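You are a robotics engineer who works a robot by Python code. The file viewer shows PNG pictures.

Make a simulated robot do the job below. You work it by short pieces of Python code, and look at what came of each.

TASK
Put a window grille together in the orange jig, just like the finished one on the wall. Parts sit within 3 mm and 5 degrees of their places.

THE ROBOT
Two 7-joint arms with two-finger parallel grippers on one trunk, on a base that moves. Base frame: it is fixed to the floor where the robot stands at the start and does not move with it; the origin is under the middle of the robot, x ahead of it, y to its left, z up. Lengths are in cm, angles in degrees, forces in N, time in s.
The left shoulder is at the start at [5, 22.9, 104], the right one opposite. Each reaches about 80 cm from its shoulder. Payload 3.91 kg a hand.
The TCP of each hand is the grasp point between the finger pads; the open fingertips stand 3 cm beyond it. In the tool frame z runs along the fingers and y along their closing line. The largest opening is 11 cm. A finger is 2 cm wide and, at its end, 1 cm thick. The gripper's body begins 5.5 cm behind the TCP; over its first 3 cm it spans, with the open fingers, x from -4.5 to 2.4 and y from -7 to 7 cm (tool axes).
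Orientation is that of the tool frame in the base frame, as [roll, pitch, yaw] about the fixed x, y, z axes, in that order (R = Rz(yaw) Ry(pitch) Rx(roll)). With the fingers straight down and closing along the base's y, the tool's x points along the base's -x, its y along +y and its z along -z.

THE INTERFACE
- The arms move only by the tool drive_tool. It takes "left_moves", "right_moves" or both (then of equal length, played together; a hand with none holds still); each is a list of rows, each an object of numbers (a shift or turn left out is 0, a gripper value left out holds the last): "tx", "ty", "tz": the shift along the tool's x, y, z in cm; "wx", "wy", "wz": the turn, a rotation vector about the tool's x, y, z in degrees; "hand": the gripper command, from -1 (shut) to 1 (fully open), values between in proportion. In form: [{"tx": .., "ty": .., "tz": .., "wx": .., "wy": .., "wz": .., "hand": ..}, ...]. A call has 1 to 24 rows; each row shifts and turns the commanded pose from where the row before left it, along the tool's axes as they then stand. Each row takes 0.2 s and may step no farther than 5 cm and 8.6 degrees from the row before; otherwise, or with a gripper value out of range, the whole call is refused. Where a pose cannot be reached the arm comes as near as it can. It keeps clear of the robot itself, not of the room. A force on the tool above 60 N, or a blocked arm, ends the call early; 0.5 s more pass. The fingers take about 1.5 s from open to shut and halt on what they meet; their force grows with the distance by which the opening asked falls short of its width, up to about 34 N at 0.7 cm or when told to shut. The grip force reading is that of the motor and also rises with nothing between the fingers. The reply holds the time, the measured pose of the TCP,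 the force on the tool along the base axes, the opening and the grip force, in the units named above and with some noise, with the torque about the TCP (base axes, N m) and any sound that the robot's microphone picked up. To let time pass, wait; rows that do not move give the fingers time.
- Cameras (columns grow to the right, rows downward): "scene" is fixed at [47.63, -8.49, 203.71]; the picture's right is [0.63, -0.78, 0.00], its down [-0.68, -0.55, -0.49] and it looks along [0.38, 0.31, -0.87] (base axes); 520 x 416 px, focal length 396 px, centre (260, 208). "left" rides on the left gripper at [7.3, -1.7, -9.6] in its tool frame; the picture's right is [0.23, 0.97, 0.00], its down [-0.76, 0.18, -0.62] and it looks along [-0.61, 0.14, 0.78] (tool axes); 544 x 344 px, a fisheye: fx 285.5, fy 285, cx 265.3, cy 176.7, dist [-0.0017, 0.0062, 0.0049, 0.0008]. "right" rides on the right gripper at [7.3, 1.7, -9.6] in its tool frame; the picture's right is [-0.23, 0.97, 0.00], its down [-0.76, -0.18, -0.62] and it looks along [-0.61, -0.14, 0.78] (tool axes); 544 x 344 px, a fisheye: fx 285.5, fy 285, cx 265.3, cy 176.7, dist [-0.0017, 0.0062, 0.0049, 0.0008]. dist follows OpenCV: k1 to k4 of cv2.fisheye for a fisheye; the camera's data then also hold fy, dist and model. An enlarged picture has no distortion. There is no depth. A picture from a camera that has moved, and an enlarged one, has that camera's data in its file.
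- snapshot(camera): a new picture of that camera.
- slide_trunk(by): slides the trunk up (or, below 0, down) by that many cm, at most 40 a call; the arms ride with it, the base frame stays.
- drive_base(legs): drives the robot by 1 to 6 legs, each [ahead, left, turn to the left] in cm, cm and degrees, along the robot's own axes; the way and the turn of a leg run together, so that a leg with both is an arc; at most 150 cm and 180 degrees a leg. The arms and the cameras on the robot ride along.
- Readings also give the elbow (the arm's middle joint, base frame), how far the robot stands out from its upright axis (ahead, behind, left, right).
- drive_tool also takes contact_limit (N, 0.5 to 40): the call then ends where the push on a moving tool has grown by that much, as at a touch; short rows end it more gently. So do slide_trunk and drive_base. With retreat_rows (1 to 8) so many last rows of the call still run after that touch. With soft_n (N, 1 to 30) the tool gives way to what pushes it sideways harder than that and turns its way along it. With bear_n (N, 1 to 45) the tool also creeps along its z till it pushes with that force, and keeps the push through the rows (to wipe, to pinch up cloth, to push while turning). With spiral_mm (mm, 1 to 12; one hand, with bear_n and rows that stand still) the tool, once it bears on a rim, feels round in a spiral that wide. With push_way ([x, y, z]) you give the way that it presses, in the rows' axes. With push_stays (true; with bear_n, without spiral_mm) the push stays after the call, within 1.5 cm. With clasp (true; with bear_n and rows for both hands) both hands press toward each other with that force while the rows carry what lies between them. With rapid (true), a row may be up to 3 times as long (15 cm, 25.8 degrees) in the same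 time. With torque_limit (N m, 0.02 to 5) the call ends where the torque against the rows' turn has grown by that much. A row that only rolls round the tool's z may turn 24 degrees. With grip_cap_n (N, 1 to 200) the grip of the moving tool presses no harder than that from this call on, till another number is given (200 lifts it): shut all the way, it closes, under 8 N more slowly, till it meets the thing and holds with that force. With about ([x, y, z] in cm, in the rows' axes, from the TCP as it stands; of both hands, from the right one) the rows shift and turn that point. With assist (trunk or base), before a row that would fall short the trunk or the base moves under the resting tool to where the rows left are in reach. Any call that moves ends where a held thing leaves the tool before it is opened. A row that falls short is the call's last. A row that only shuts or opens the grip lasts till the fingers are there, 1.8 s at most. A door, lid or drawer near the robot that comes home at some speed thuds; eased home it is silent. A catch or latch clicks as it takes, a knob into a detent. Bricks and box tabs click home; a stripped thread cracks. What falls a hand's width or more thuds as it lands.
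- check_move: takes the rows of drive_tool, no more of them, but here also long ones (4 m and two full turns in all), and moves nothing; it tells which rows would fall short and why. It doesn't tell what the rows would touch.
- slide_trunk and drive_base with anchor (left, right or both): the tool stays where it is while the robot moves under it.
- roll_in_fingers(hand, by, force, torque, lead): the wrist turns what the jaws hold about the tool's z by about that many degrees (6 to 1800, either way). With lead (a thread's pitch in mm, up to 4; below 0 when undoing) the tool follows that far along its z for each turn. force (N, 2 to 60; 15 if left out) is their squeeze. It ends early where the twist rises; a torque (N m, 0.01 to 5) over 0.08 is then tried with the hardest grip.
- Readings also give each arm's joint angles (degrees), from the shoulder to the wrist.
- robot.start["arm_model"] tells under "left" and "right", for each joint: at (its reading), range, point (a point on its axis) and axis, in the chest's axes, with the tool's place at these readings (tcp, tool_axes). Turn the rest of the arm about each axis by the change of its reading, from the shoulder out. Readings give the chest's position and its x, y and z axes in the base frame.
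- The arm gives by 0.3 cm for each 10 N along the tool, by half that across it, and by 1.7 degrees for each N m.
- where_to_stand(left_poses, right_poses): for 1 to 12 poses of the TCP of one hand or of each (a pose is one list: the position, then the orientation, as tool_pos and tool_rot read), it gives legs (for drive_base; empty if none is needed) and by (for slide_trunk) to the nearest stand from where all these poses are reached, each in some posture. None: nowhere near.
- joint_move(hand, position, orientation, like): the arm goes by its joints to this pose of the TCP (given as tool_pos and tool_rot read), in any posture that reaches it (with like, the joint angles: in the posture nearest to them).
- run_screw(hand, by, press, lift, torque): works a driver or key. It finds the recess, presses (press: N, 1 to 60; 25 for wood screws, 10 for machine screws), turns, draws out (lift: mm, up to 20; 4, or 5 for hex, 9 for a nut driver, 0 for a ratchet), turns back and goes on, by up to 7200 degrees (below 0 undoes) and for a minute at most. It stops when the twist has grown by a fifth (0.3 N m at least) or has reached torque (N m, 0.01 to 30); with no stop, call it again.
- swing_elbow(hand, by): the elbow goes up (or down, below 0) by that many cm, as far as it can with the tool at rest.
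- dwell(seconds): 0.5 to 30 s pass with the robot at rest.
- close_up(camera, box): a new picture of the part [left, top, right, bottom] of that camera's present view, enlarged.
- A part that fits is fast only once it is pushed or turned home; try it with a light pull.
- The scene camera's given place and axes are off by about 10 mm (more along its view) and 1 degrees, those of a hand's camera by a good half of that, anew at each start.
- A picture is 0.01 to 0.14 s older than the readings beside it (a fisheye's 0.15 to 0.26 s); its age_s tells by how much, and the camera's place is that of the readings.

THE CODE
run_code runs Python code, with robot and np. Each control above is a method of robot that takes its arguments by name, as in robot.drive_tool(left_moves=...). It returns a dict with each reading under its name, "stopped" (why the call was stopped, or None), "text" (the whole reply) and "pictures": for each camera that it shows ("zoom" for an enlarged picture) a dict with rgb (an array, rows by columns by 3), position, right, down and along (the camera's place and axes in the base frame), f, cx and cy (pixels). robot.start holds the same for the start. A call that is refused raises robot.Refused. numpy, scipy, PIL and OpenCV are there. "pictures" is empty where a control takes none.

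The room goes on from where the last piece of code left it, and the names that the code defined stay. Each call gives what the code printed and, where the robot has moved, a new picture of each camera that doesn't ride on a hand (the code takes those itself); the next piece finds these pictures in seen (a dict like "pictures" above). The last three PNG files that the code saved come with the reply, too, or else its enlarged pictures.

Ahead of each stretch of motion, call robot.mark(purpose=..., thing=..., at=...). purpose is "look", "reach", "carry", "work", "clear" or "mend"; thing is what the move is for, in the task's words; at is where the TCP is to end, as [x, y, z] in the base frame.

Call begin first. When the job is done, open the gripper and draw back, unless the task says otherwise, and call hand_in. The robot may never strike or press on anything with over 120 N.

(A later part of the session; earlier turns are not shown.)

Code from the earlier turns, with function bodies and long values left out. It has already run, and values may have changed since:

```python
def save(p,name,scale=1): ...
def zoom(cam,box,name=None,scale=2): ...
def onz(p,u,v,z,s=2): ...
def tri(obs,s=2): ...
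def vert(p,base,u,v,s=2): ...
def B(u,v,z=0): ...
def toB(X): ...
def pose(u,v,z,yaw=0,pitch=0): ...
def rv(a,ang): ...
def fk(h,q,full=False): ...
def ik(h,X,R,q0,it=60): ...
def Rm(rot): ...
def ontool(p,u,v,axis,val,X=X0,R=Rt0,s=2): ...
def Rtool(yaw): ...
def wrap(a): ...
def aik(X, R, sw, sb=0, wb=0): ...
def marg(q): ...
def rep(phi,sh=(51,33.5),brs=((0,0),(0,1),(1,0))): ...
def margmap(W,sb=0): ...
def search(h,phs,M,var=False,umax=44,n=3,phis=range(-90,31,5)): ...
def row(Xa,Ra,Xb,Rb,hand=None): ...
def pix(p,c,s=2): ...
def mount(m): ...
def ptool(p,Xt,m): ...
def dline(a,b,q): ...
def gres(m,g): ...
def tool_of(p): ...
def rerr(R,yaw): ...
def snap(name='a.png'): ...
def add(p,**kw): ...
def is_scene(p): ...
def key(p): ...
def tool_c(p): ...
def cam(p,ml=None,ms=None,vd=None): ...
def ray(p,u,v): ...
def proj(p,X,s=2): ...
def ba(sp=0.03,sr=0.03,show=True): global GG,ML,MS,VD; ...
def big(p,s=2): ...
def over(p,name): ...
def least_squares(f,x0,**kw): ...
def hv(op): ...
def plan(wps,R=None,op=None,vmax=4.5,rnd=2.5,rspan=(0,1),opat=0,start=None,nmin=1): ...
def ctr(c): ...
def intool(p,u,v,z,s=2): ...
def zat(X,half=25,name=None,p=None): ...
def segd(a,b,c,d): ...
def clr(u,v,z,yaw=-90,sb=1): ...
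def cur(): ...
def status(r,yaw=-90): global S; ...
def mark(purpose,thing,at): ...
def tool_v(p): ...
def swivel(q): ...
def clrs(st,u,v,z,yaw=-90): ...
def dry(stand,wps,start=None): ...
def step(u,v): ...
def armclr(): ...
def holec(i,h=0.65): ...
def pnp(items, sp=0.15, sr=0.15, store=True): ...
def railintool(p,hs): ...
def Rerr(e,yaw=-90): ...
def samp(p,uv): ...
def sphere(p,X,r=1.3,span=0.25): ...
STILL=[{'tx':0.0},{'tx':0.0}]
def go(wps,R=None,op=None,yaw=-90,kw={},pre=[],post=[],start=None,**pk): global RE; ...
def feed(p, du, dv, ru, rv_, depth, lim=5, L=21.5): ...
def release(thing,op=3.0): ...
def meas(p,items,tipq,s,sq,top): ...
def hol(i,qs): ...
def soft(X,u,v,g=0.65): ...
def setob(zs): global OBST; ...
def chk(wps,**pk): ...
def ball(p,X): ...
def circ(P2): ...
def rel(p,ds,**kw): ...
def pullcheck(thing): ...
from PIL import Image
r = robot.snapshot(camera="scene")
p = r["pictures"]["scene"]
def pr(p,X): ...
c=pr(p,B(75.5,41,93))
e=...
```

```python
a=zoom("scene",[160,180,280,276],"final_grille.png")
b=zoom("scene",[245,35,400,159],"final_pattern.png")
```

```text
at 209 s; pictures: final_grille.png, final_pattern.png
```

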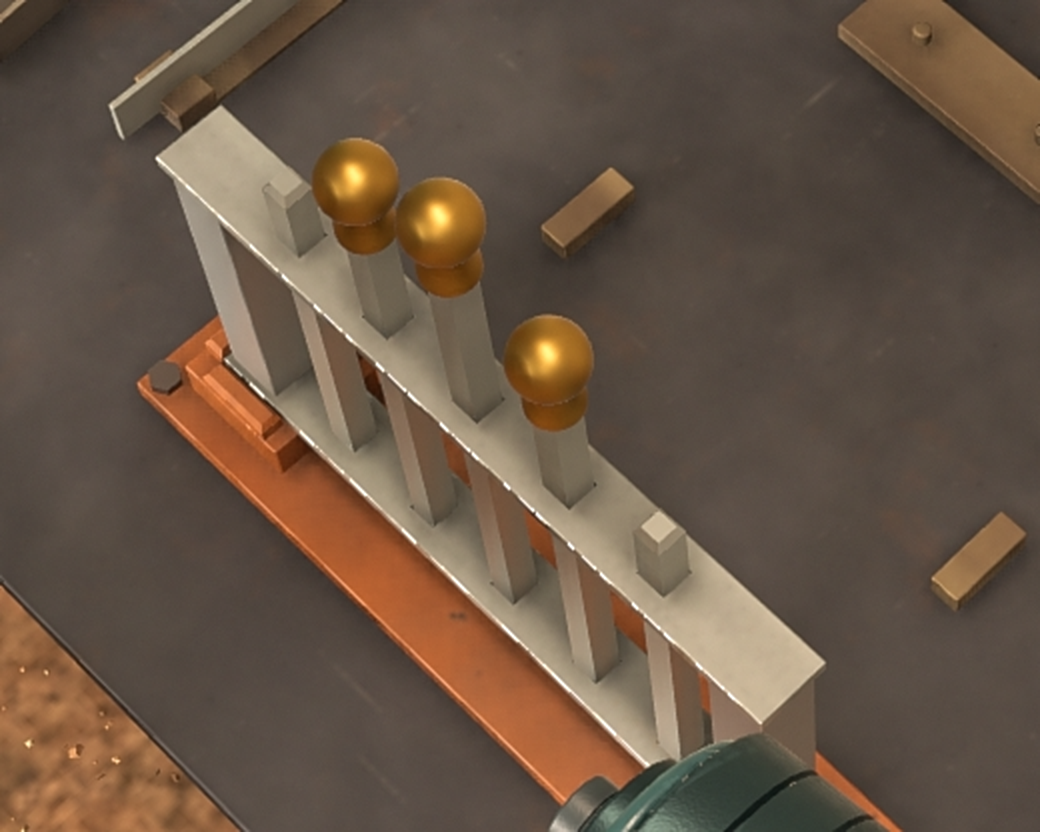

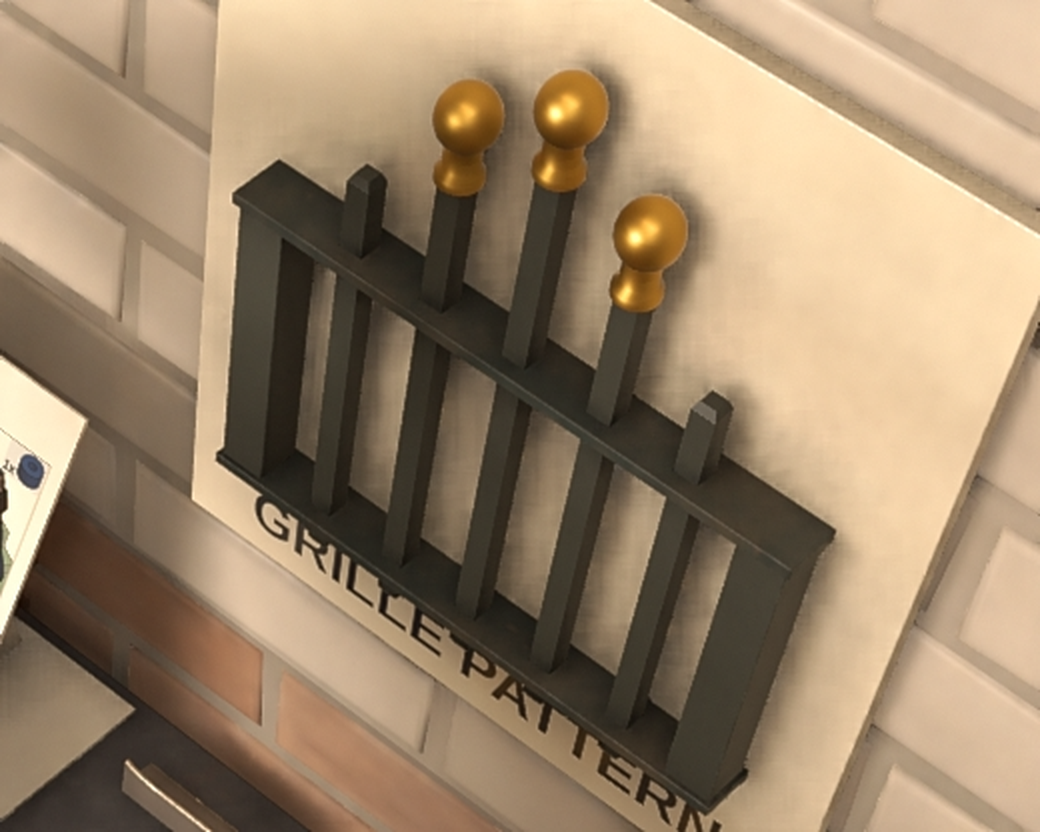

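Request:
hand_in()

```text
Handed in.
```

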